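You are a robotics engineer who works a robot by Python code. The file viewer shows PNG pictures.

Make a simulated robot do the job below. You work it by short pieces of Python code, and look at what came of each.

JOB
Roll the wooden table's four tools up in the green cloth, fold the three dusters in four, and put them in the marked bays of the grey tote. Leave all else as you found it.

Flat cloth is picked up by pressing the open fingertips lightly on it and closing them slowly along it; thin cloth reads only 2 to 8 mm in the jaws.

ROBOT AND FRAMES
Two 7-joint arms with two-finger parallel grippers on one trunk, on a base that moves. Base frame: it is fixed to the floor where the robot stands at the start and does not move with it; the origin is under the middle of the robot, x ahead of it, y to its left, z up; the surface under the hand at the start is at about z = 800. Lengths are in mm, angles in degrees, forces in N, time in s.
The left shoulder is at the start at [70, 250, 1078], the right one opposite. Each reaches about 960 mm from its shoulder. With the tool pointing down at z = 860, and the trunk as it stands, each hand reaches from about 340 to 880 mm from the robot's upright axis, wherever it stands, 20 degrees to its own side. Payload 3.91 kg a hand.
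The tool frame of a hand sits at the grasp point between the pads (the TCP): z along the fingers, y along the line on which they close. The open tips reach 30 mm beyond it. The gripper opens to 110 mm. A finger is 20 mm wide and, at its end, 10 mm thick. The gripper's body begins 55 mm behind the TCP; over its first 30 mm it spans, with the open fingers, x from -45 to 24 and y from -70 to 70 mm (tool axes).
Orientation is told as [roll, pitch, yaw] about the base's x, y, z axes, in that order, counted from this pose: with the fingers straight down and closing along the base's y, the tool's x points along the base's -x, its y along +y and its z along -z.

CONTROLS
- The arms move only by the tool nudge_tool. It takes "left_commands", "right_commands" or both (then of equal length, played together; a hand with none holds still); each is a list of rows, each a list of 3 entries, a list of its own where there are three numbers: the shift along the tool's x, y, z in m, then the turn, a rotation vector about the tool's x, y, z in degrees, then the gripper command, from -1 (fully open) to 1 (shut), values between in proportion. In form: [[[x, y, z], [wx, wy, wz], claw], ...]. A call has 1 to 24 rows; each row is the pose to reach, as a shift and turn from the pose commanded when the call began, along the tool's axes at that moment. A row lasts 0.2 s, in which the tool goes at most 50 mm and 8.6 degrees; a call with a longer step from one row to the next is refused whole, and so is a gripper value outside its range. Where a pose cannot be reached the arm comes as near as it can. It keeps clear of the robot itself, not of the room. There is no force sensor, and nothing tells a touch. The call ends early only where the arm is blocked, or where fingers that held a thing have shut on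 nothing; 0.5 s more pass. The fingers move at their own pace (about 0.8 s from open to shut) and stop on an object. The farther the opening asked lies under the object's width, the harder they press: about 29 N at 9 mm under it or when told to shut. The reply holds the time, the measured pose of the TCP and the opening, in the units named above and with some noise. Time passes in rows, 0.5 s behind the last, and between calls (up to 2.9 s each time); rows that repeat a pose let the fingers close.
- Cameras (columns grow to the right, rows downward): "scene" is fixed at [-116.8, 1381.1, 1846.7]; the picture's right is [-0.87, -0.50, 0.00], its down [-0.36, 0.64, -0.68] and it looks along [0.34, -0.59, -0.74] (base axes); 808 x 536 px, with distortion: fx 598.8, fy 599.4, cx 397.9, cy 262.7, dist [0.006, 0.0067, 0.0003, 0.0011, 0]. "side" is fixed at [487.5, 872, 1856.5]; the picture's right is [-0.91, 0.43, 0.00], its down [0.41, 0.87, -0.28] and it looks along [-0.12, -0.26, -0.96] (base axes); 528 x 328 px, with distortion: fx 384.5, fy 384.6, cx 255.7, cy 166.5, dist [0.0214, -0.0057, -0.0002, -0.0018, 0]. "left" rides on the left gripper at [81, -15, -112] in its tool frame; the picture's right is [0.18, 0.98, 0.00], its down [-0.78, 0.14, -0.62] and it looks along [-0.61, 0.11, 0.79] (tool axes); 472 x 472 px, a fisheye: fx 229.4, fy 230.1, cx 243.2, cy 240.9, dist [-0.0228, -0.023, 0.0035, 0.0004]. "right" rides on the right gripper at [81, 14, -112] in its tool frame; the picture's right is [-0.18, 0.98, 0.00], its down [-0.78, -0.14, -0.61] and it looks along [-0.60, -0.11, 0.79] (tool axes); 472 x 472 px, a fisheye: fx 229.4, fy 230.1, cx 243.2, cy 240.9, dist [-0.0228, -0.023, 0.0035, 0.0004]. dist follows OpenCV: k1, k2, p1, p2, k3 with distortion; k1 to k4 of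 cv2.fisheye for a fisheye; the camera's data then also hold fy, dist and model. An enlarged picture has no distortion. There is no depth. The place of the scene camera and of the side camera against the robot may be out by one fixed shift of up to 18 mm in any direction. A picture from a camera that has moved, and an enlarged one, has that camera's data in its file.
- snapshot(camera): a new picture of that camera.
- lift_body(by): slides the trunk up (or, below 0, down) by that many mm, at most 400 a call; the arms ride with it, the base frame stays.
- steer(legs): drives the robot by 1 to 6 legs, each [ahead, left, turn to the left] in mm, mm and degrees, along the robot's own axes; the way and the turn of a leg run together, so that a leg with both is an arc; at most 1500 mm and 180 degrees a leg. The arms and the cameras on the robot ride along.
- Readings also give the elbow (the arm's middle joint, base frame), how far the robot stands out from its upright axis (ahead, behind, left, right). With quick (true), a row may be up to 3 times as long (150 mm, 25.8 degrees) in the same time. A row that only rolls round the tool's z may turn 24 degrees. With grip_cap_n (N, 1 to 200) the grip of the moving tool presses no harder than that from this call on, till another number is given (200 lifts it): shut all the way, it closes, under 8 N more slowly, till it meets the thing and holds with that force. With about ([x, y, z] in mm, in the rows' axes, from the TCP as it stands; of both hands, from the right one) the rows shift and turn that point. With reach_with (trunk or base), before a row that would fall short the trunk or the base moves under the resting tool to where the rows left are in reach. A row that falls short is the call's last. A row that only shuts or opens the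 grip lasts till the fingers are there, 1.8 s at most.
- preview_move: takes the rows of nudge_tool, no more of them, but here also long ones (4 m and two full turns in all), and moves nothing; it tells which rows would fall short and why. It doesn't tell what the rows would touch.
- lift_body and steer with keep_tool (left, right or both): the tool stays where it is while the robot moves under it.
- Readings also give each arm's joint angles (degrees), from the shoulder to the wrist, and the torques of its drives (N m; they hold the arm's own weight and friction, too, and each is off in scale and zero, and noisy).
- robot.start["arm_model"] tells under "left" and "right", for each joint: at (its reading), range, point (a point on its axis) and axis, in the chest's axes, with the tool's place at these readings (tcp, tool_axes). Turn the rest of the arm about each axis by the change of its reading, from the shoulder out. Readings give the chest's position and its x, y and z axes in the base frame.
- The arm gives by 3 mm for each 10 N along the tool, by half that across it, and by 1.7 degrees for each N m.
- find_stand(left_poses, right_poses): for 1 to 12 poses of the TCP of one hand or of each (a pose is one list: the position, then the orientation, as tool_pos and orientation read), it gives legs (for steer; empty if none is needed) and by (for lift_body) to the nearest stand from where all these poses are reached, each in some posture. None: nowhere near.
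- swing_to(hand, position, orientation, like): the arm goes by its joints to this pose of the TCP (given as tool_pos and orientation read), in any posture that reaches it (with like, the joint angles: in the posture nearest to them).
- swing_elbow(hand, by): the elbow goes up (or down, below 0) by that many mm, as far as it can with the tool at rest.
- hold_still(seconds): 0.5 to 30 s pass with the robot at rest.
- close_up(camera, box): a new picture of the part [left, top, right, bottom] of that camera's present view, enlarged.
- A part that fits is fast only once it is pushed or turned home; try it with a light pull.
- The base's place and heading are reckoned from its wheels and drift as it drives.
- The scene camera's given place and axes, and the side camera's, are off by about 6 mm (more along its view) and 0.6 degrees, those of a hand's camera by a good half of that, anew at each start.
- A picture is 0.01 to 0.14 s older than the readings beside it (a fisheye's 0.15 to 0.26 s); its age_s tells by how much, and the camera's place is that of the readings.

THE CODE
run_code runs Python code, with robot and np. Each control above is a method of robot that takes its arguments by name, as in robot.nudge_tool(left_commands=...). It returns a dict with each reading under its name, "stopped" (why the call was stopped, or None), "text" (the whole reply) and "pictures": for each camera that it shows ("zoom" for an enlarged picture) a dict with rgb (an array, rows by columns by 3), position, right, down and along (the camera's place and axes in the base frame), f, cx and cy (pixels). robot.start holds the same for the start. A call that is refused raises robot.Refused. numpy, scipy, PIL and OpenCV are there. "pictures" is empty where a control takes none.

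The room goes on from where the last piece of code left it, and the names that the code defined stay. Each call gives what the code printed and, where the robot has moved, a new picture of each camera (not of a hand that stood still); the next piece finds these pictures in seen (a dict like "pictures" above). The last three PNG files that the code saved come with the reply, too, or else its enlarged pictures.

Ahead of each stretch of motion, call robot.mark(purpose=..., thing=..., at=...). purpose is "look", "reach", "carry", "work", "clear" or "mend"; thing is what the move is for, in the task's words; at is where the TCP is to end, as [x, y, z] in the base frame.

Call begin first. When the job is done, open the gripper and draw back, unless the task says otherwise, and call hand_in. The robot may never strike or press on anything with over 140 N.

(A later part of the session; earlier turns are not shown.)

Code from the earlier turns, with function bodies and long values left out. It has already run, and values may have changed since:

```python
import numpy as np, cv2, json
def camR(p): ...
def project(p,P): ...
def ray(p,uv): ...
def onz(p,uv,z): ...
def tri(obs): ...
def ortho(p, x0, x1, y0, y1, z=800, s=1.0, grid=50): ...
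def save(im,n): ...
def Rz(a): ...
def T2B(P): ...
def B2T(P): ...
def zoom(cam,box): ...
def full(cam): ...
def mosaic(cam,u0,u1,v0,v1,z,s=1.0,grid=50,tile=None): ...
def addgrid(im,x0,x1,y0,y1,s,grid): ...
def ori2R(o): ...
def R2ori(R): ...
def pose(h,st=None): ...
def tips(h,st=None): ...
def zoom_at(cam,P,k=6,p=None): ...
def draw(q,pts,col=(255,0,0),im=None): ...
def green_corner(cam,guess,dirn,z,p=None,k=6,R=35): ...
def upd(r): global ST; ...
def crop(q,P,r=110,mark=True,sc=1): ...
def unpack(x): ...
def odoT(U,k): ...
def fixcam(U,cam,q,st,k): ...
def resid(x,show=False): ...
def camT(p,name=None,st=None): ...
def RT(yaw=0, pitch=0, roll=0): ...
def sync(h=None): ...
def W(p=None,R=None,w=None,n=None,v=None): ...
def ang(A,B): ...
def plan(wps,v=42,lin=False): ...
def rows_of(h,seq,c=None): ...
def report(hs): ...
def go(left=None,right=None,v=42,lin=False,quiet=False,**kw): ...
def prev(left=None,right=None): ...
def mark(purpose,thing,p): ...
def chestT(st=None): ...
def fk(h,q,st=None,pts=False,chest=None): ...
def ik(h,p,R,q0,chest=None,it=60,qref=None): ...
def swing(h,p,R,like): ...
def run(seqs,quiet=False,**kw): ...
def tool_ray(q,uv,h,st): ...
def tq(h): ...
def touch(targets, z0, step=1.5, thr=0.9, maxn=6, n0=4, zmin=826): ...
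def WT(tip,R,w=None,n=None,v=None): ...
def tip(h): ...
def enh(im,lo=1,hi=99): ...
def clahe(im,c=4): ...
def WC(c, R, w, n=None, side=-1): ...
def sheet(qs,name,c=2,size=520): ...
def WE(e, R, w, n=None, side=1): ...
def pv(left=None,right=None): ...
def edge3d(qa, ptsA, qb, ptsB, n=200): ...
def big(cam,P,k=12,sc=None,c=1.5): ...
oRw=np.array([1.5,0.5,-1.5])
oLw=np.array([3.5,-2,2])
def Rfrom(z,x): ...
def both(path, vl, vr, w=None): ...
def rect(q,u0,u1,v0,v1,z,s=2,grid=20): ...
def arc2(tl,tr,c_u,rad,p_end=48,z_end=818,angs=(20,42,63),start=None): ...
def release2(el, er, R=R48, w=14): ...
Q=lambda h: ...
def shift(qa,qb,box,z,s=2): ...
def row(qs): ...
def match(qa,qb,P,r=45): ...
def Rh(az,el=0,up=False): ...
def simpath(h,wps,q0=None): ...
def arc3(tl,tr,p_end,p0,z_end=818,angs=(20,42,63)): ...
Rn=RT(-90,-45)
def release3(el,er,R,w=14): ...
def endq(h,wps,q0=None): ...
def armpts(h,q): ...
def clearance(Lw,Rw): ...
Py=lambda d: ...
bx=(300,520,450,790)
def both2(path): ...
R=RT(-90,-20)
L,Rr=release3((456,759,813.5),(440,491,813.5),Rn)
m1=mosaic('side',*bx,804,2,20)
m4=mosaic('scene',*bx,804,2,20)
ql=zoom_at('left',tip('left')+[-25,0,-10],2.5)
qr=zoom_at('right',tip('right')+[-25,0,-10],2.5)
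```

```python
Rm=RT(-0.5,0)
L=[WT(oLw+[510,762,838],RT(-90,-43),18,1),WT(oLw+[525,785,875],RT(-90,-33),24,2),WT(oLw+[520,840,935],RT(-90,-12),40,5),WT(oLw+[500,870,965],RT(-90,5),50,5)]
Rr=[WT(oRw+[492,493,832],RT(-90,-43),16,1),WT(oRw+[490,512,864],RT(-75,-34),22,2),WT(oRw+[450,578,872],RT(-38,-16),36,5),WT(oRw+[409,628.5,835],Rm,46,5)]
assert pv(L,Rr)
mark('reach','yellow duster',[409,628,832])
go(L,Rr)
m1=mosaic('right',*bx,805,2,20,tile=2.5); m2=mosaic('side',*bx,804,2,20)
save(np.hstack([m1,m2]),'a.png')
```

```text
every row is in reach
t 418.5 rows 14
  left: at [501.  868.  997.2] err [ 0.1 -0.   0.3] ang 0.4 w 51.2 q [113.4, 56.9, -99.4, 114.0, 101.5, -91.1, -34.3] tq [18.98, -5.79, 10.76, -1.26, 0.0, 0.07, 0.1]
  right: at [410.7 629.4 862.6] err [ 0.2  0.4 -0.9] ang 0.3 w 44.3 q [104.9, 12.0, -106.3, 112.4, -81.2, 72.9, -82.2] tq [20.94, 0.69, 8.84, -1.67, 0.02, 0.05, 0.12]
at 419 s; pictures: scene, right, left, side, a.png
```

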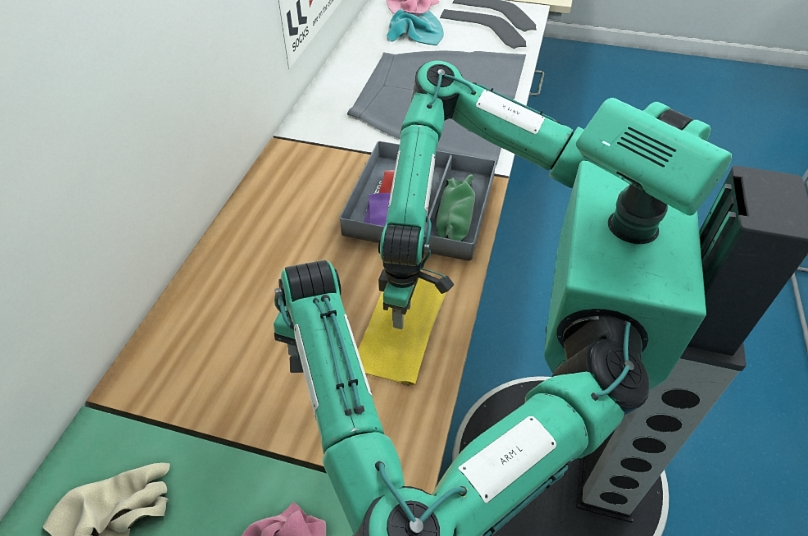

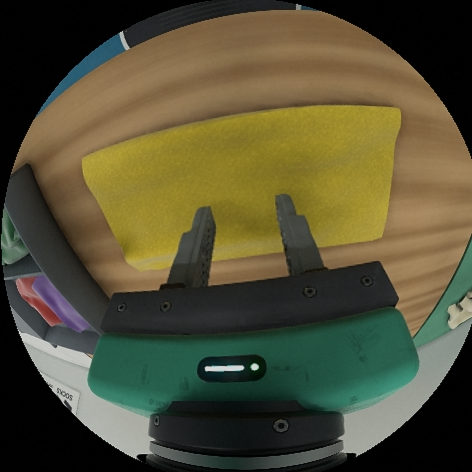

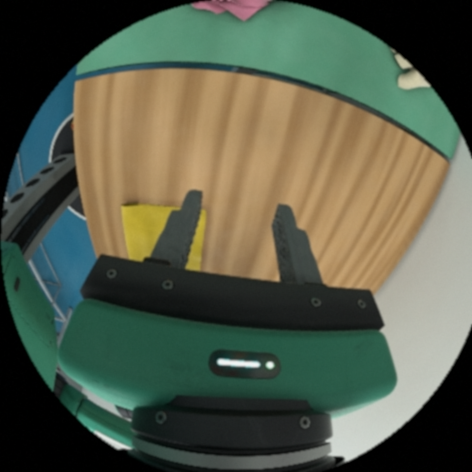

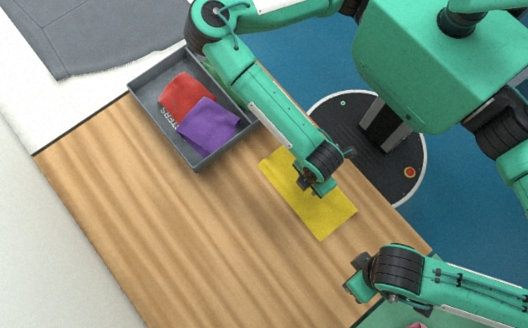

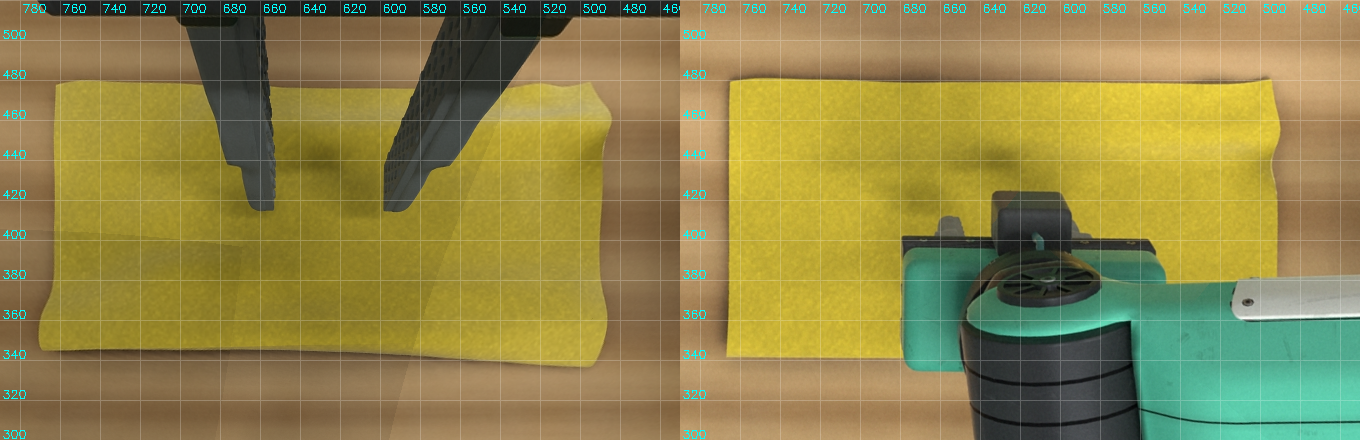

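```python
pc=np.array([409+1.5,627.3+0.5,827.5])
go(right=[W(pc+[0,0,12],Rm,46,1),W(pc,Rm,46,2),W(pc,Rm,46,1),W(pc,Rm,6,8),W(pc,Rm,0,1)],lin=True)
m1=mosaic('right',*bx,805,2,20,tile=2.5); m2=mosaic('side',*bx,804,2,20)
save(np.hstack([clahe(m1,2),clahe(m2,2)]),'a.png')
sheet([zoom_at('right',tip('right'),3),zoom_at('side',[470,627,815],8)],'b.png',c=1.5)
```

```text
t 426.2 rows 13
  right: at [410.9 627.5 832.3] err [ 0.4 -0.3  4.8] ang 0.3 w 7.3 q [102.8, 11.7, -109.0, 112.5, -84.7, 70.2, -81.1] tq [17.08, -0.93, 4.5, -0.09, 0.1, -0.19, 0.03]
b.png offsets [  0 472]
at 426 s; pictures: scene, right, side, a.png, b.png
```

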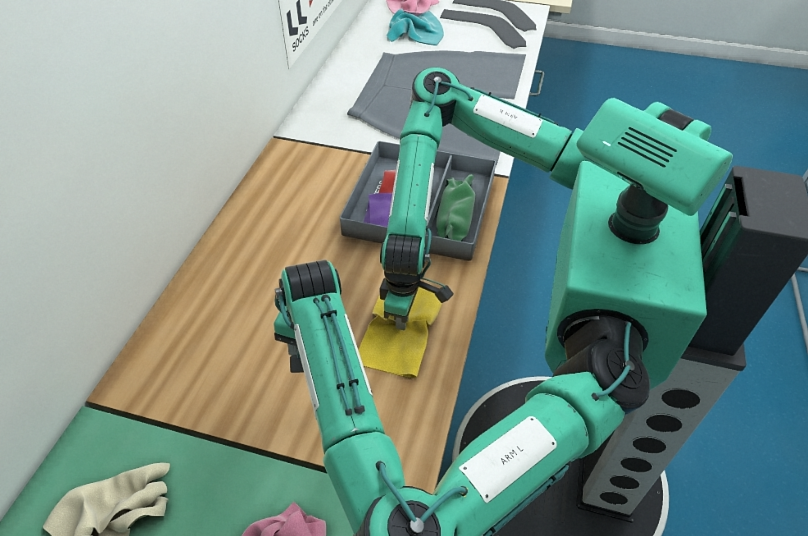

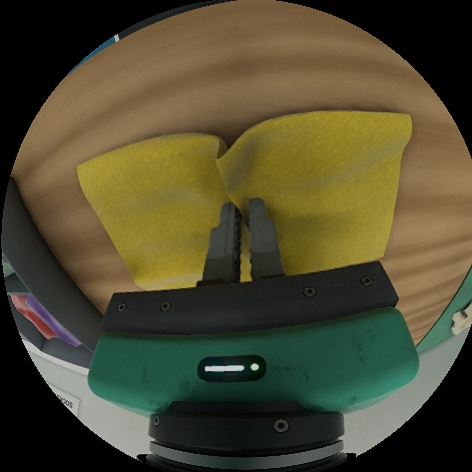

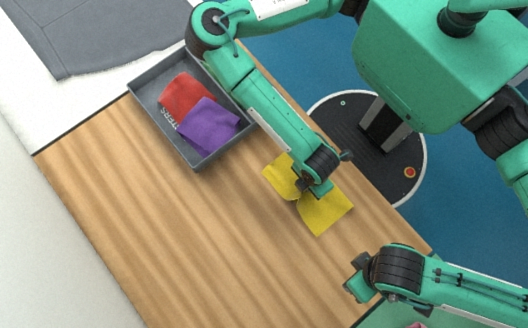

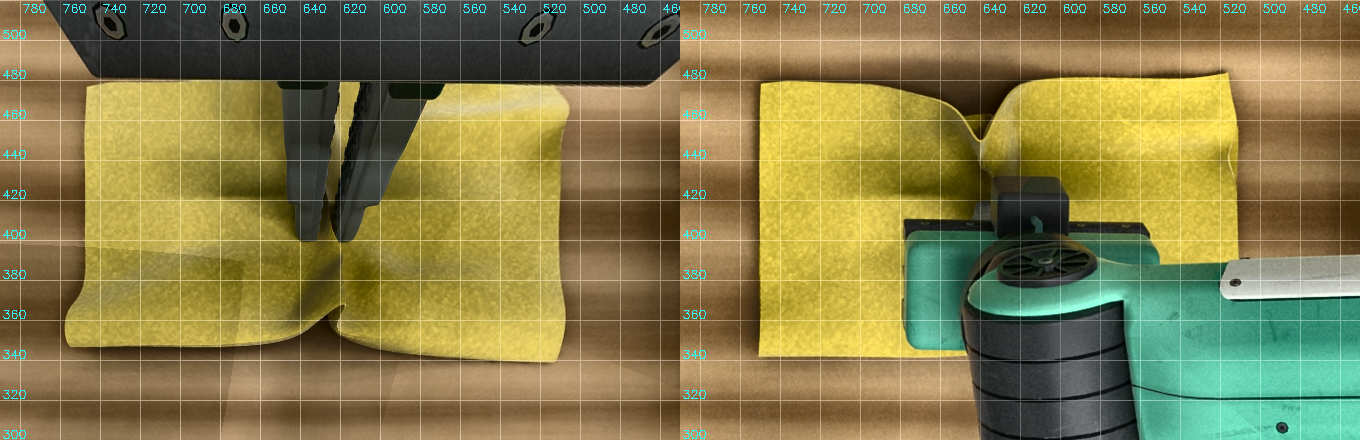

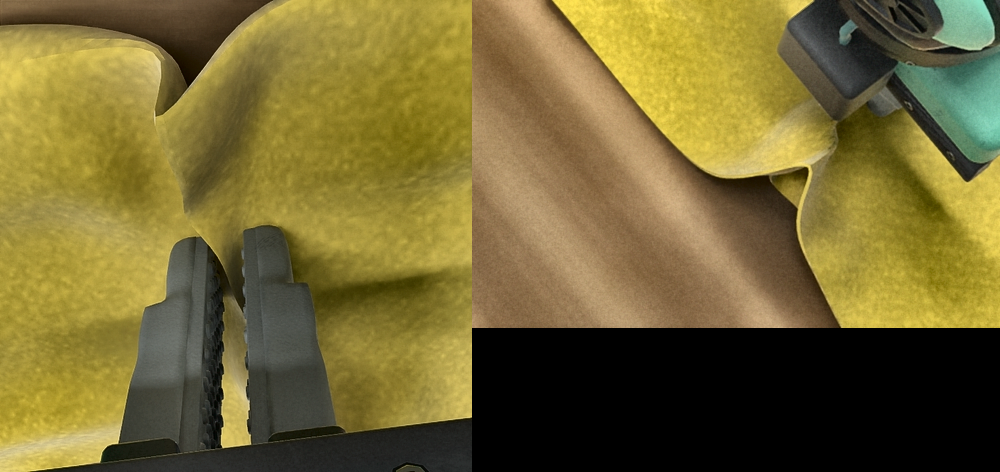

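```python
mark('work','yellow duster',[470,595,982])
go(right=[W(pc+[0,0,24],Rm,0,2),W(pc+[8,-4,89],Rm,0,2),W([470,595,982],Rm,0,3)])
t=tip('right')+[0,0,-50]
sheet([zoom_at('right',t,1.8),zoom_at('side',t,4)],'a.png',c=1.5)
sheet([zoom_at('scene',t,5)],'b.png',c=1.5)
```

```text
t 428.6 rows 7
  right: at [469.5 595.2 981.1] err [-0.5  0.2 -0.9] ang 0.1 w 2.3 q [112.3, 18.7, -99.0, 105.0, -70.2, 83.3, -95.5] tq [21.46, -0.19, 8.51, -3.35, -0.11, -0.08, 0.12]
a.png offsets [  0 472]
b.png offsets [0]
at 431 s; pictures: scene, right, side, a.png, b.png
```

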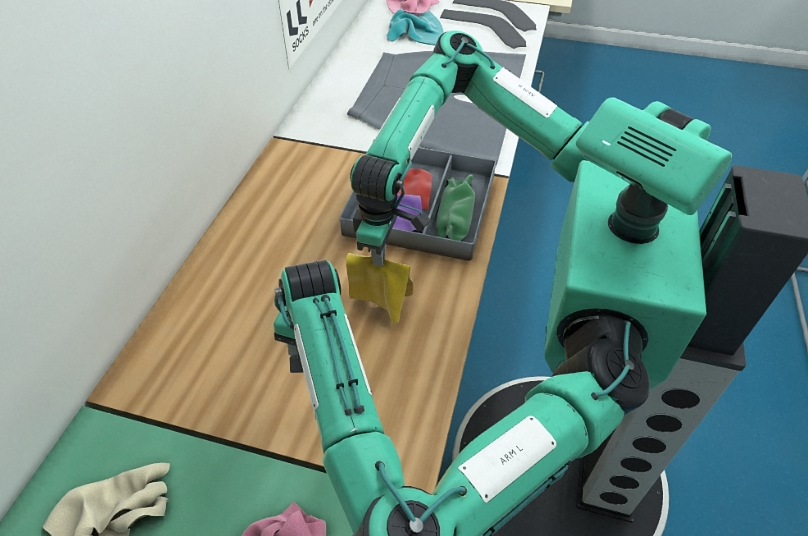

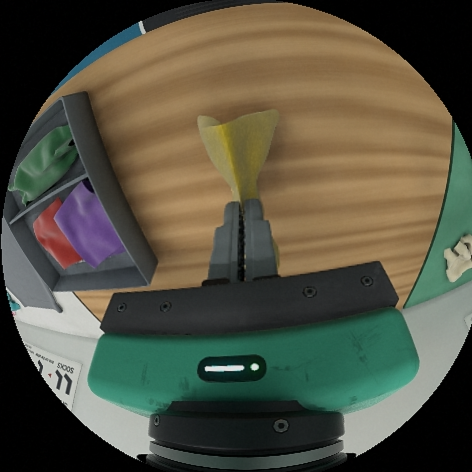

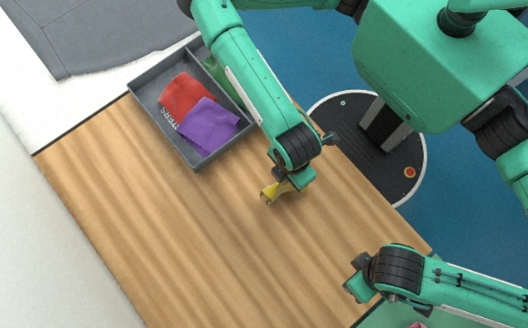

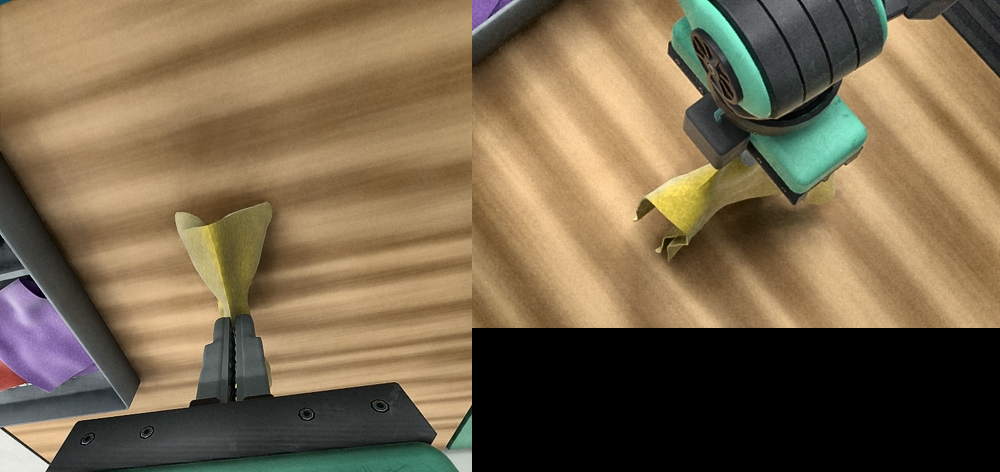

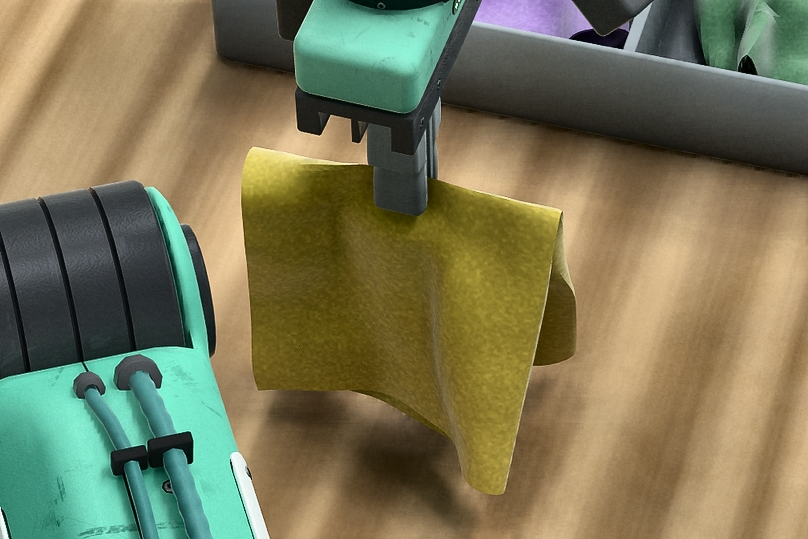

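```python
B1=zoom_at('side',[520,260,820],5); B2=zoom_at('scene',[520,250,820],7); B3=zoom_at('right',[520,270,820],4)
sheet([B1,B2],'a.png',c=1.5); sheet([B3],'b.png',c=1.5)
```

```text
a.png offsets [  0 528]
b.png offsets [0]
at 432 s; pictures: a.png, b.png
```

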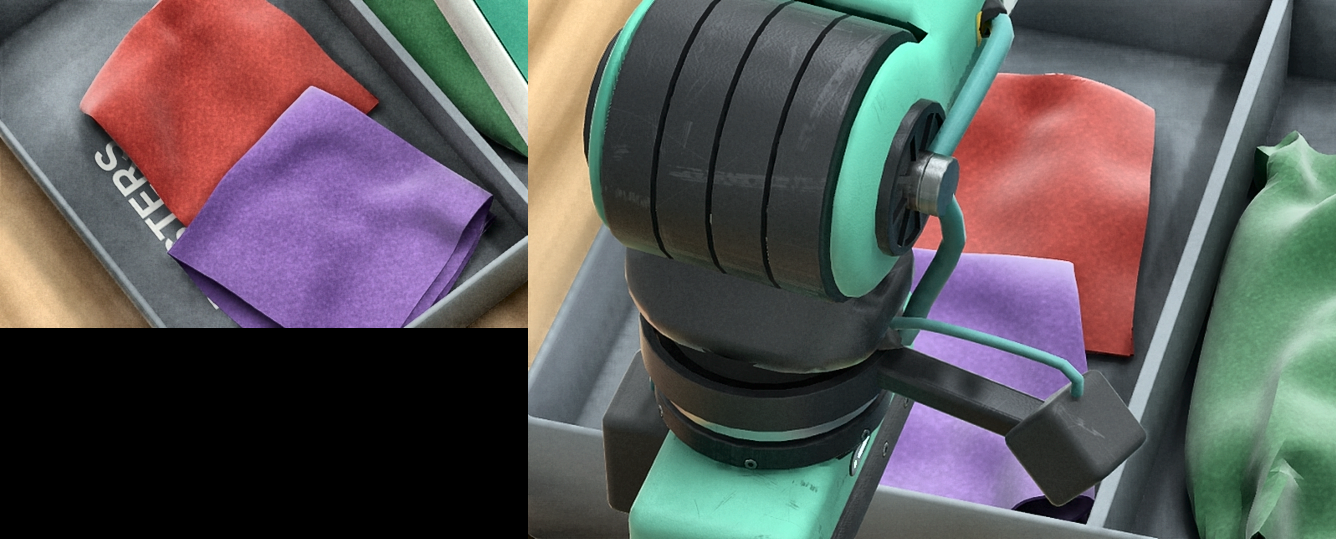

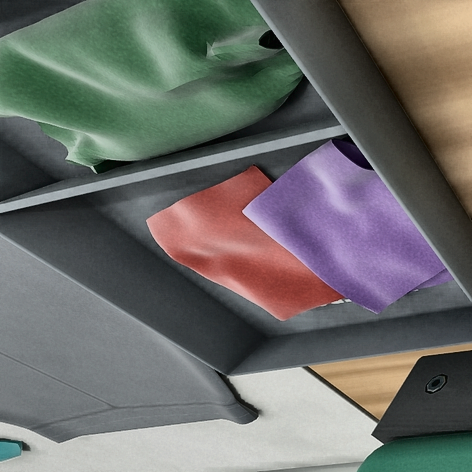

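```python
print('purple near fold',tri([(B1,(311,86)),(B3,(243,211)),(B2,(1073-528,262))]))
print('purple far fold',tri([(B1,(167,253)),(B3,(378,313))]))
print('purple near loop',tri([(B1,(493,194)),(B3,(331,139))]))
print('red far fold',tri([(B1,(80,106)),(B3,(281,320))]))
print('red near corner',tri([(B1,(379,102)),(B3,(254,166))]))
print('red near fold',tri([(B2,(1155-528,108)),(B3,(146,220))]))
```

```text
purple near fold (array([470.77, 239.33, 827.6 ]), [0.1171144261140699, 0.5374137083350258, 0.42489058290726084])
purple far fold (array([597.92, 274.43, 831.44]), [0.37419629944531313, 0.37419629944532407])
purple near loop (array([431.31, 361.94, 832.94]), [0.2938544251271087, 0.293854425127028])
red far fold (array([585.41, 170.37, 834.11]), [1.6099983468560755, 1.609998346856085])
red near corner (array([442.32, 265.82, 813.34]), [0.2023815371316004, 0.20238153713176552])
red near fold (array([465.76, 130.11, 815.94]), [0.4307353860679477, 0.430735386068363])
at 432 s; pictures: none, as the robot has not moved
```

```python
ub=531
Rr=[WT(oRw+[515,500,948],RT(0,0,2),0),WT(oRw+[ub,420,936],RT(0,0,8),0,3),WT(oRw+[ub,360,916],RT(0,0,17),0,2),WT(oRw+[ub,305,888],RT(0,0,26),0,2),WT(oRw+[ub,266,858],RT(0,0,32),0,3)]
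assert pv(right=Rr)
mark('carry','yellow duster',[ub,242,872])
go(right=Rr)
m2=mosaic('side',410,650,70,430,830,2,20); m4=mosaic('scene',410,650,70,430,830,2,20)
save(np.hstack([clahe(m2,1.5),clahe(m4,1.5)]),'a.png')
sheet([zoom_at('right',tip('right')+[0,50,-10],1.8)],'b.png',c=1.5)
```

```text
every row is in reach
t 435.1 rows 13
  right: at [532.1 250.5 882.5] err [-0.4 -0.1  0.6] ang 0.1 w 2.1 q [94.7, 70.1, -98.7, 102.3, -61.0, 69.2, -153.9] tq [16.44, -2.56, 9.61, -0.42, 0.38, -0.13, 0.12]
b.png offsets [0]
at 435 s; pictures: scene, right, side, a.png, b.png
```

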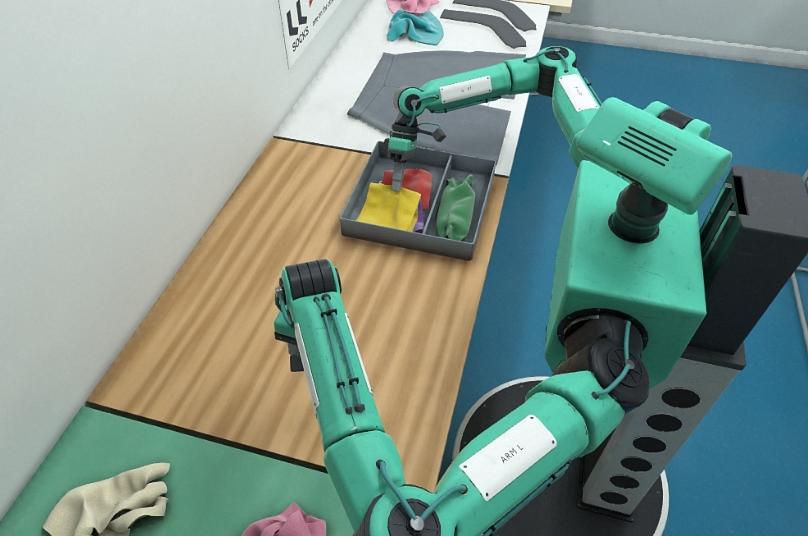

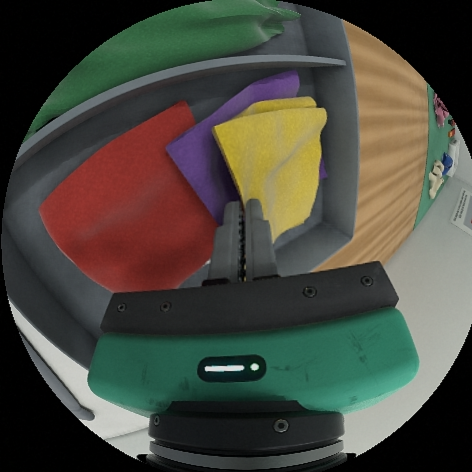

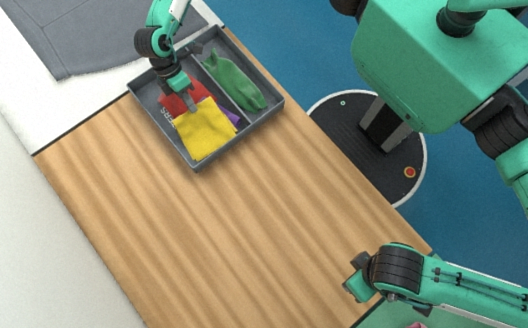

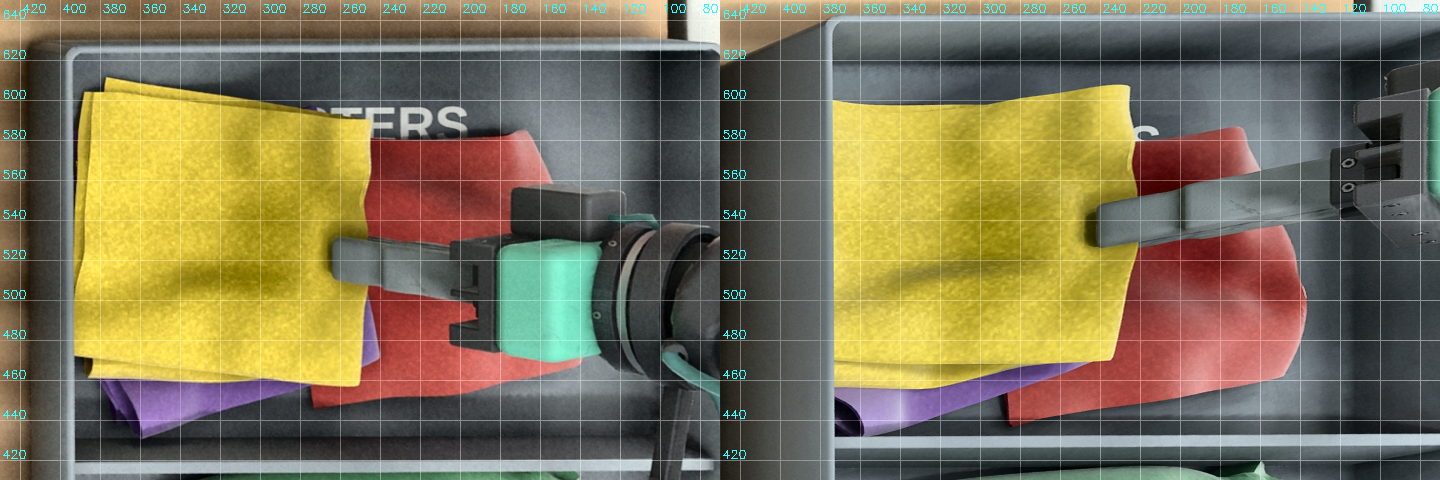

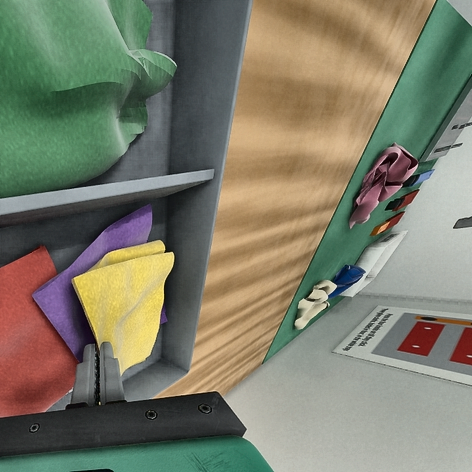

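```python
print(oRw, oLw)
print(tip('right'), tip('left'))
```

```text
[ 1.5  0.5 -1.5] [ 3.5 -2.   2. ]
[532.5 266.5 856.5] [503.5 868.  967. ]
at 435 s; pictures: none, as the robot has not moved
```

```python
Rl=RT(0,0,32); e=oRw+[531,257,845]
mark('carry','yellow duster',e)
r=go(right=[WE(e,Rl,0,2,side=1)])
mark('clear','yellow duster',oRw+[535,230,925])
r=go(right=[WE(e,Rl,15,2,side=1),WE(e+[0,-10,14],Rl,16,1,side=1),WT(oRw+[535,230,925],RT(0,0,18),22,3)])
print(tip('right'))
```

```text
t 436.0 rows 2
  right: at [532.2 241.5 868.9] err [-0.3 -0.1 -0. ] ang 0.1 w 2.1 q [93.3, 70.6, -98.9, 101.5, -61.2, 68.6, -155.8] tq [16.91, -1.25, 9.6, 0.46, 0.33, -0.12, 0.14]
t 437.9 rows 6
  right: at [536.  221.4 952.9] err [-0.5  0.2  0.9] ang 0.3 w 20.4 q [104.6, 68.1, -97.9, 101.7, -69.0, 84.2, -146.0] tq [15.83, -4.36, 9.53, -0.97, 0.28, -0.12, 0.04]
[536.5 230.5 923.5]
at 438 s; pictures: scene, right, side
```

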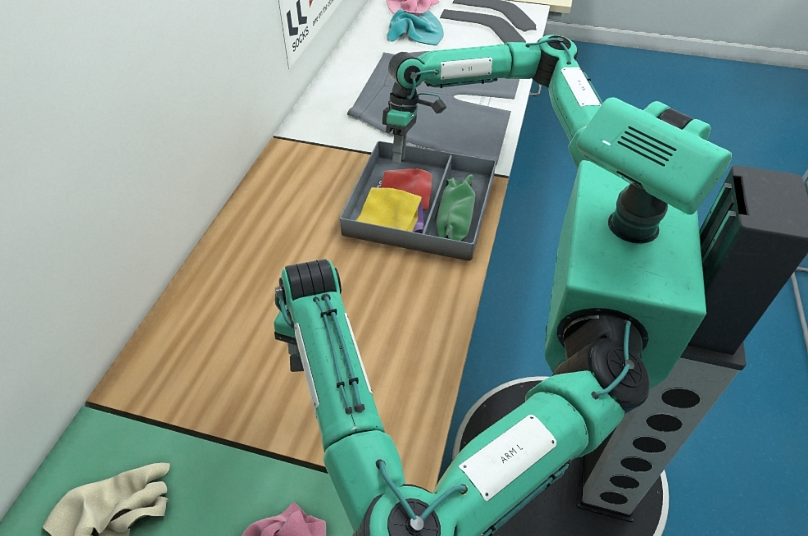

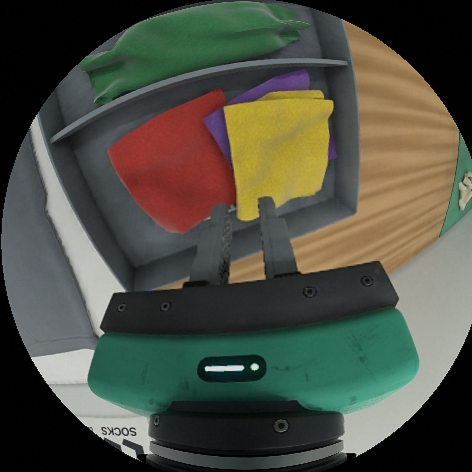

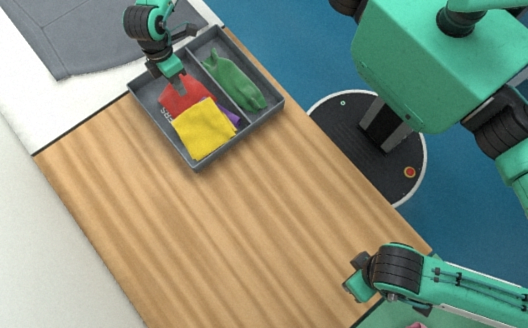

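```python
p=oRw+[490,190,1010]
mark('clear','yellow duster',p)
ws=[WT(p,RT(0,0,5),70,5)]
print(pv(None,ws))
r=go(right=ws)
```

```text
every row is in reach
True
t 439.4 rows 5
  right: at [ 491.2  188.  1039.3] err [-0.3  0.1  0.9] ang 0.2 w 70.3 q [115.7, 70.1, -96.1, 105.9, -72.4, 101.5, -141.3] tq [14.5, -8.0, 8.63, -2.1, -0.02, -0.01, 0.04]
at 439 s; pictures: scene, right, side
```

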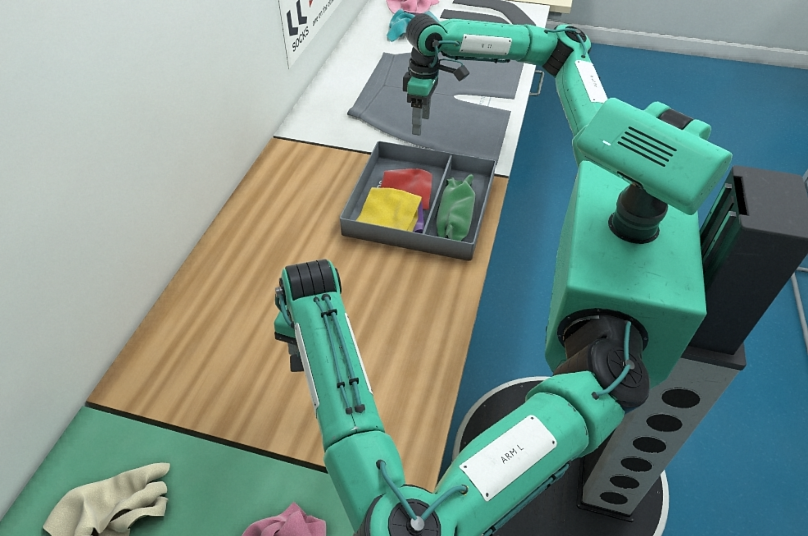

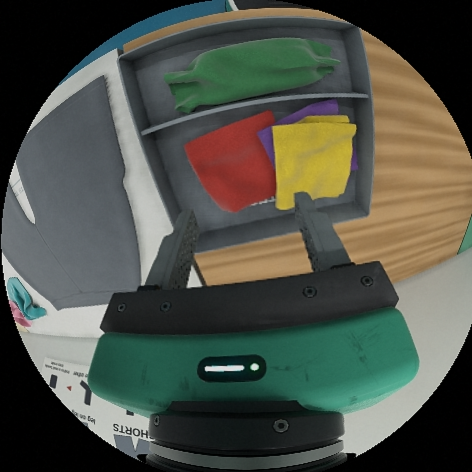

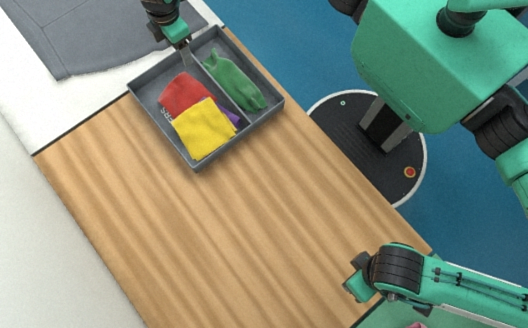

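```python
from PIL import Image
a=robot.close_up(camera='right',box=[115,5,385,275])['pictures']['zoom']
b=robot.close_up(camera='scene',box=[325,125,515,275])['pictures']['zoom']
c=robot.close_up(camera='side',box=[115,15,295,180])['pictures']['zoom']
for n,q in (('fin_a.png',a),('fin_b.png',b),('fin_c.png',c)):
    Image.fromarray(q['rgb']).save(n); print(q['rgb'].shape)
```

```text
(472, 472, 3)
(539, 808, 3)
(328, 528, 3)
at 439 s; pictures: fin_a.png, fin_b.png, fin_c.png
```

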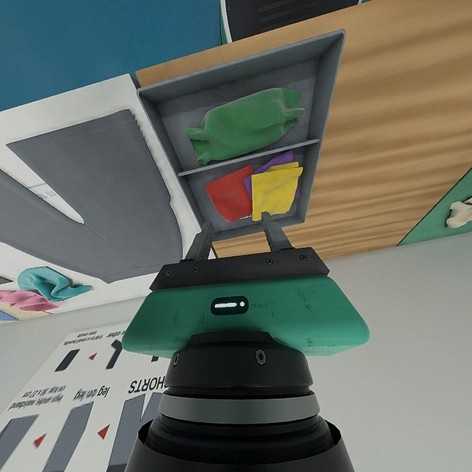

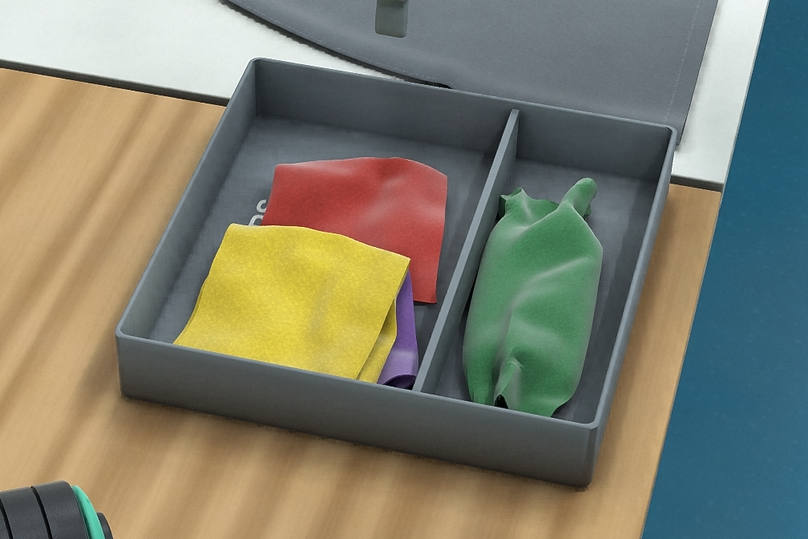

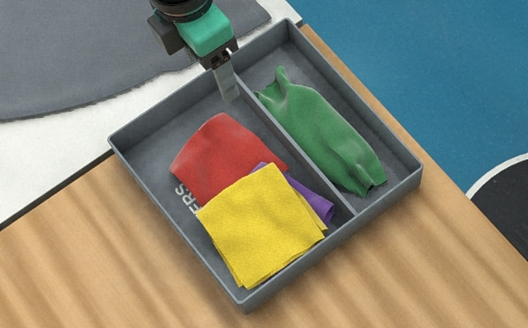

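```python
a=robot.snapshot(camera='left')['pictures']['left']
Image.fromarray(a['rgb']).save('fin_l.png')
q=seen['right']['rgb'][5:265,110:390]
Image.fromarray(q).resize((840,780),Image.LANCZOS).save('fin_r.png')
```

```text
at 439 s; pictures: fin_l.png, fin_r.png
```

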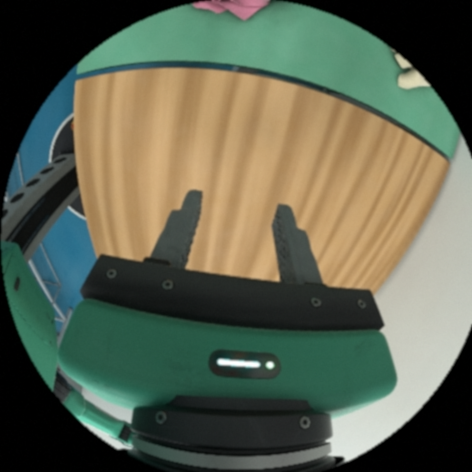

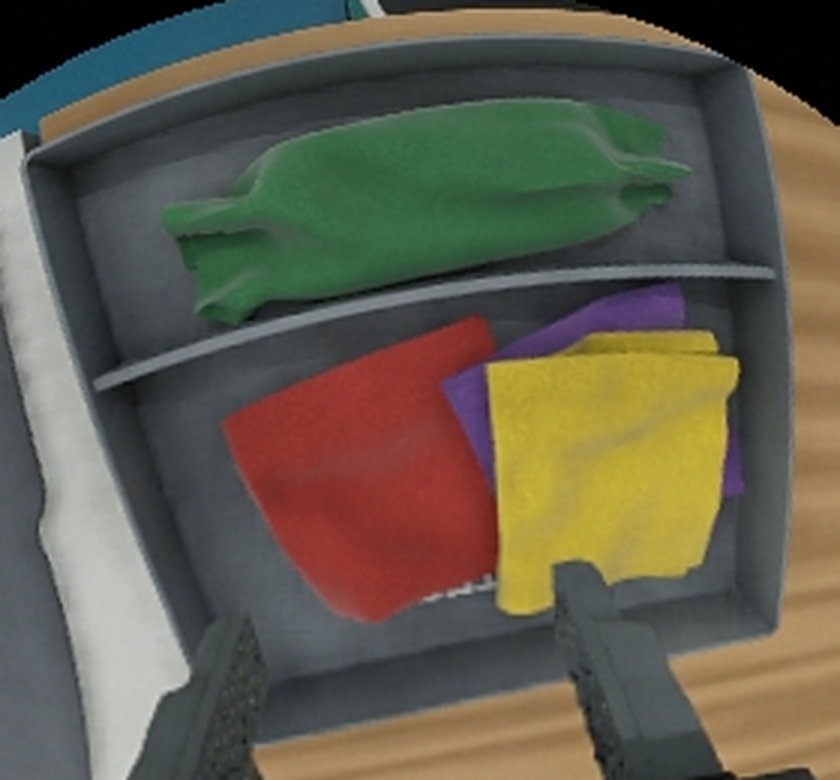

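Request:
hand_in()

```text
Handed in.
```

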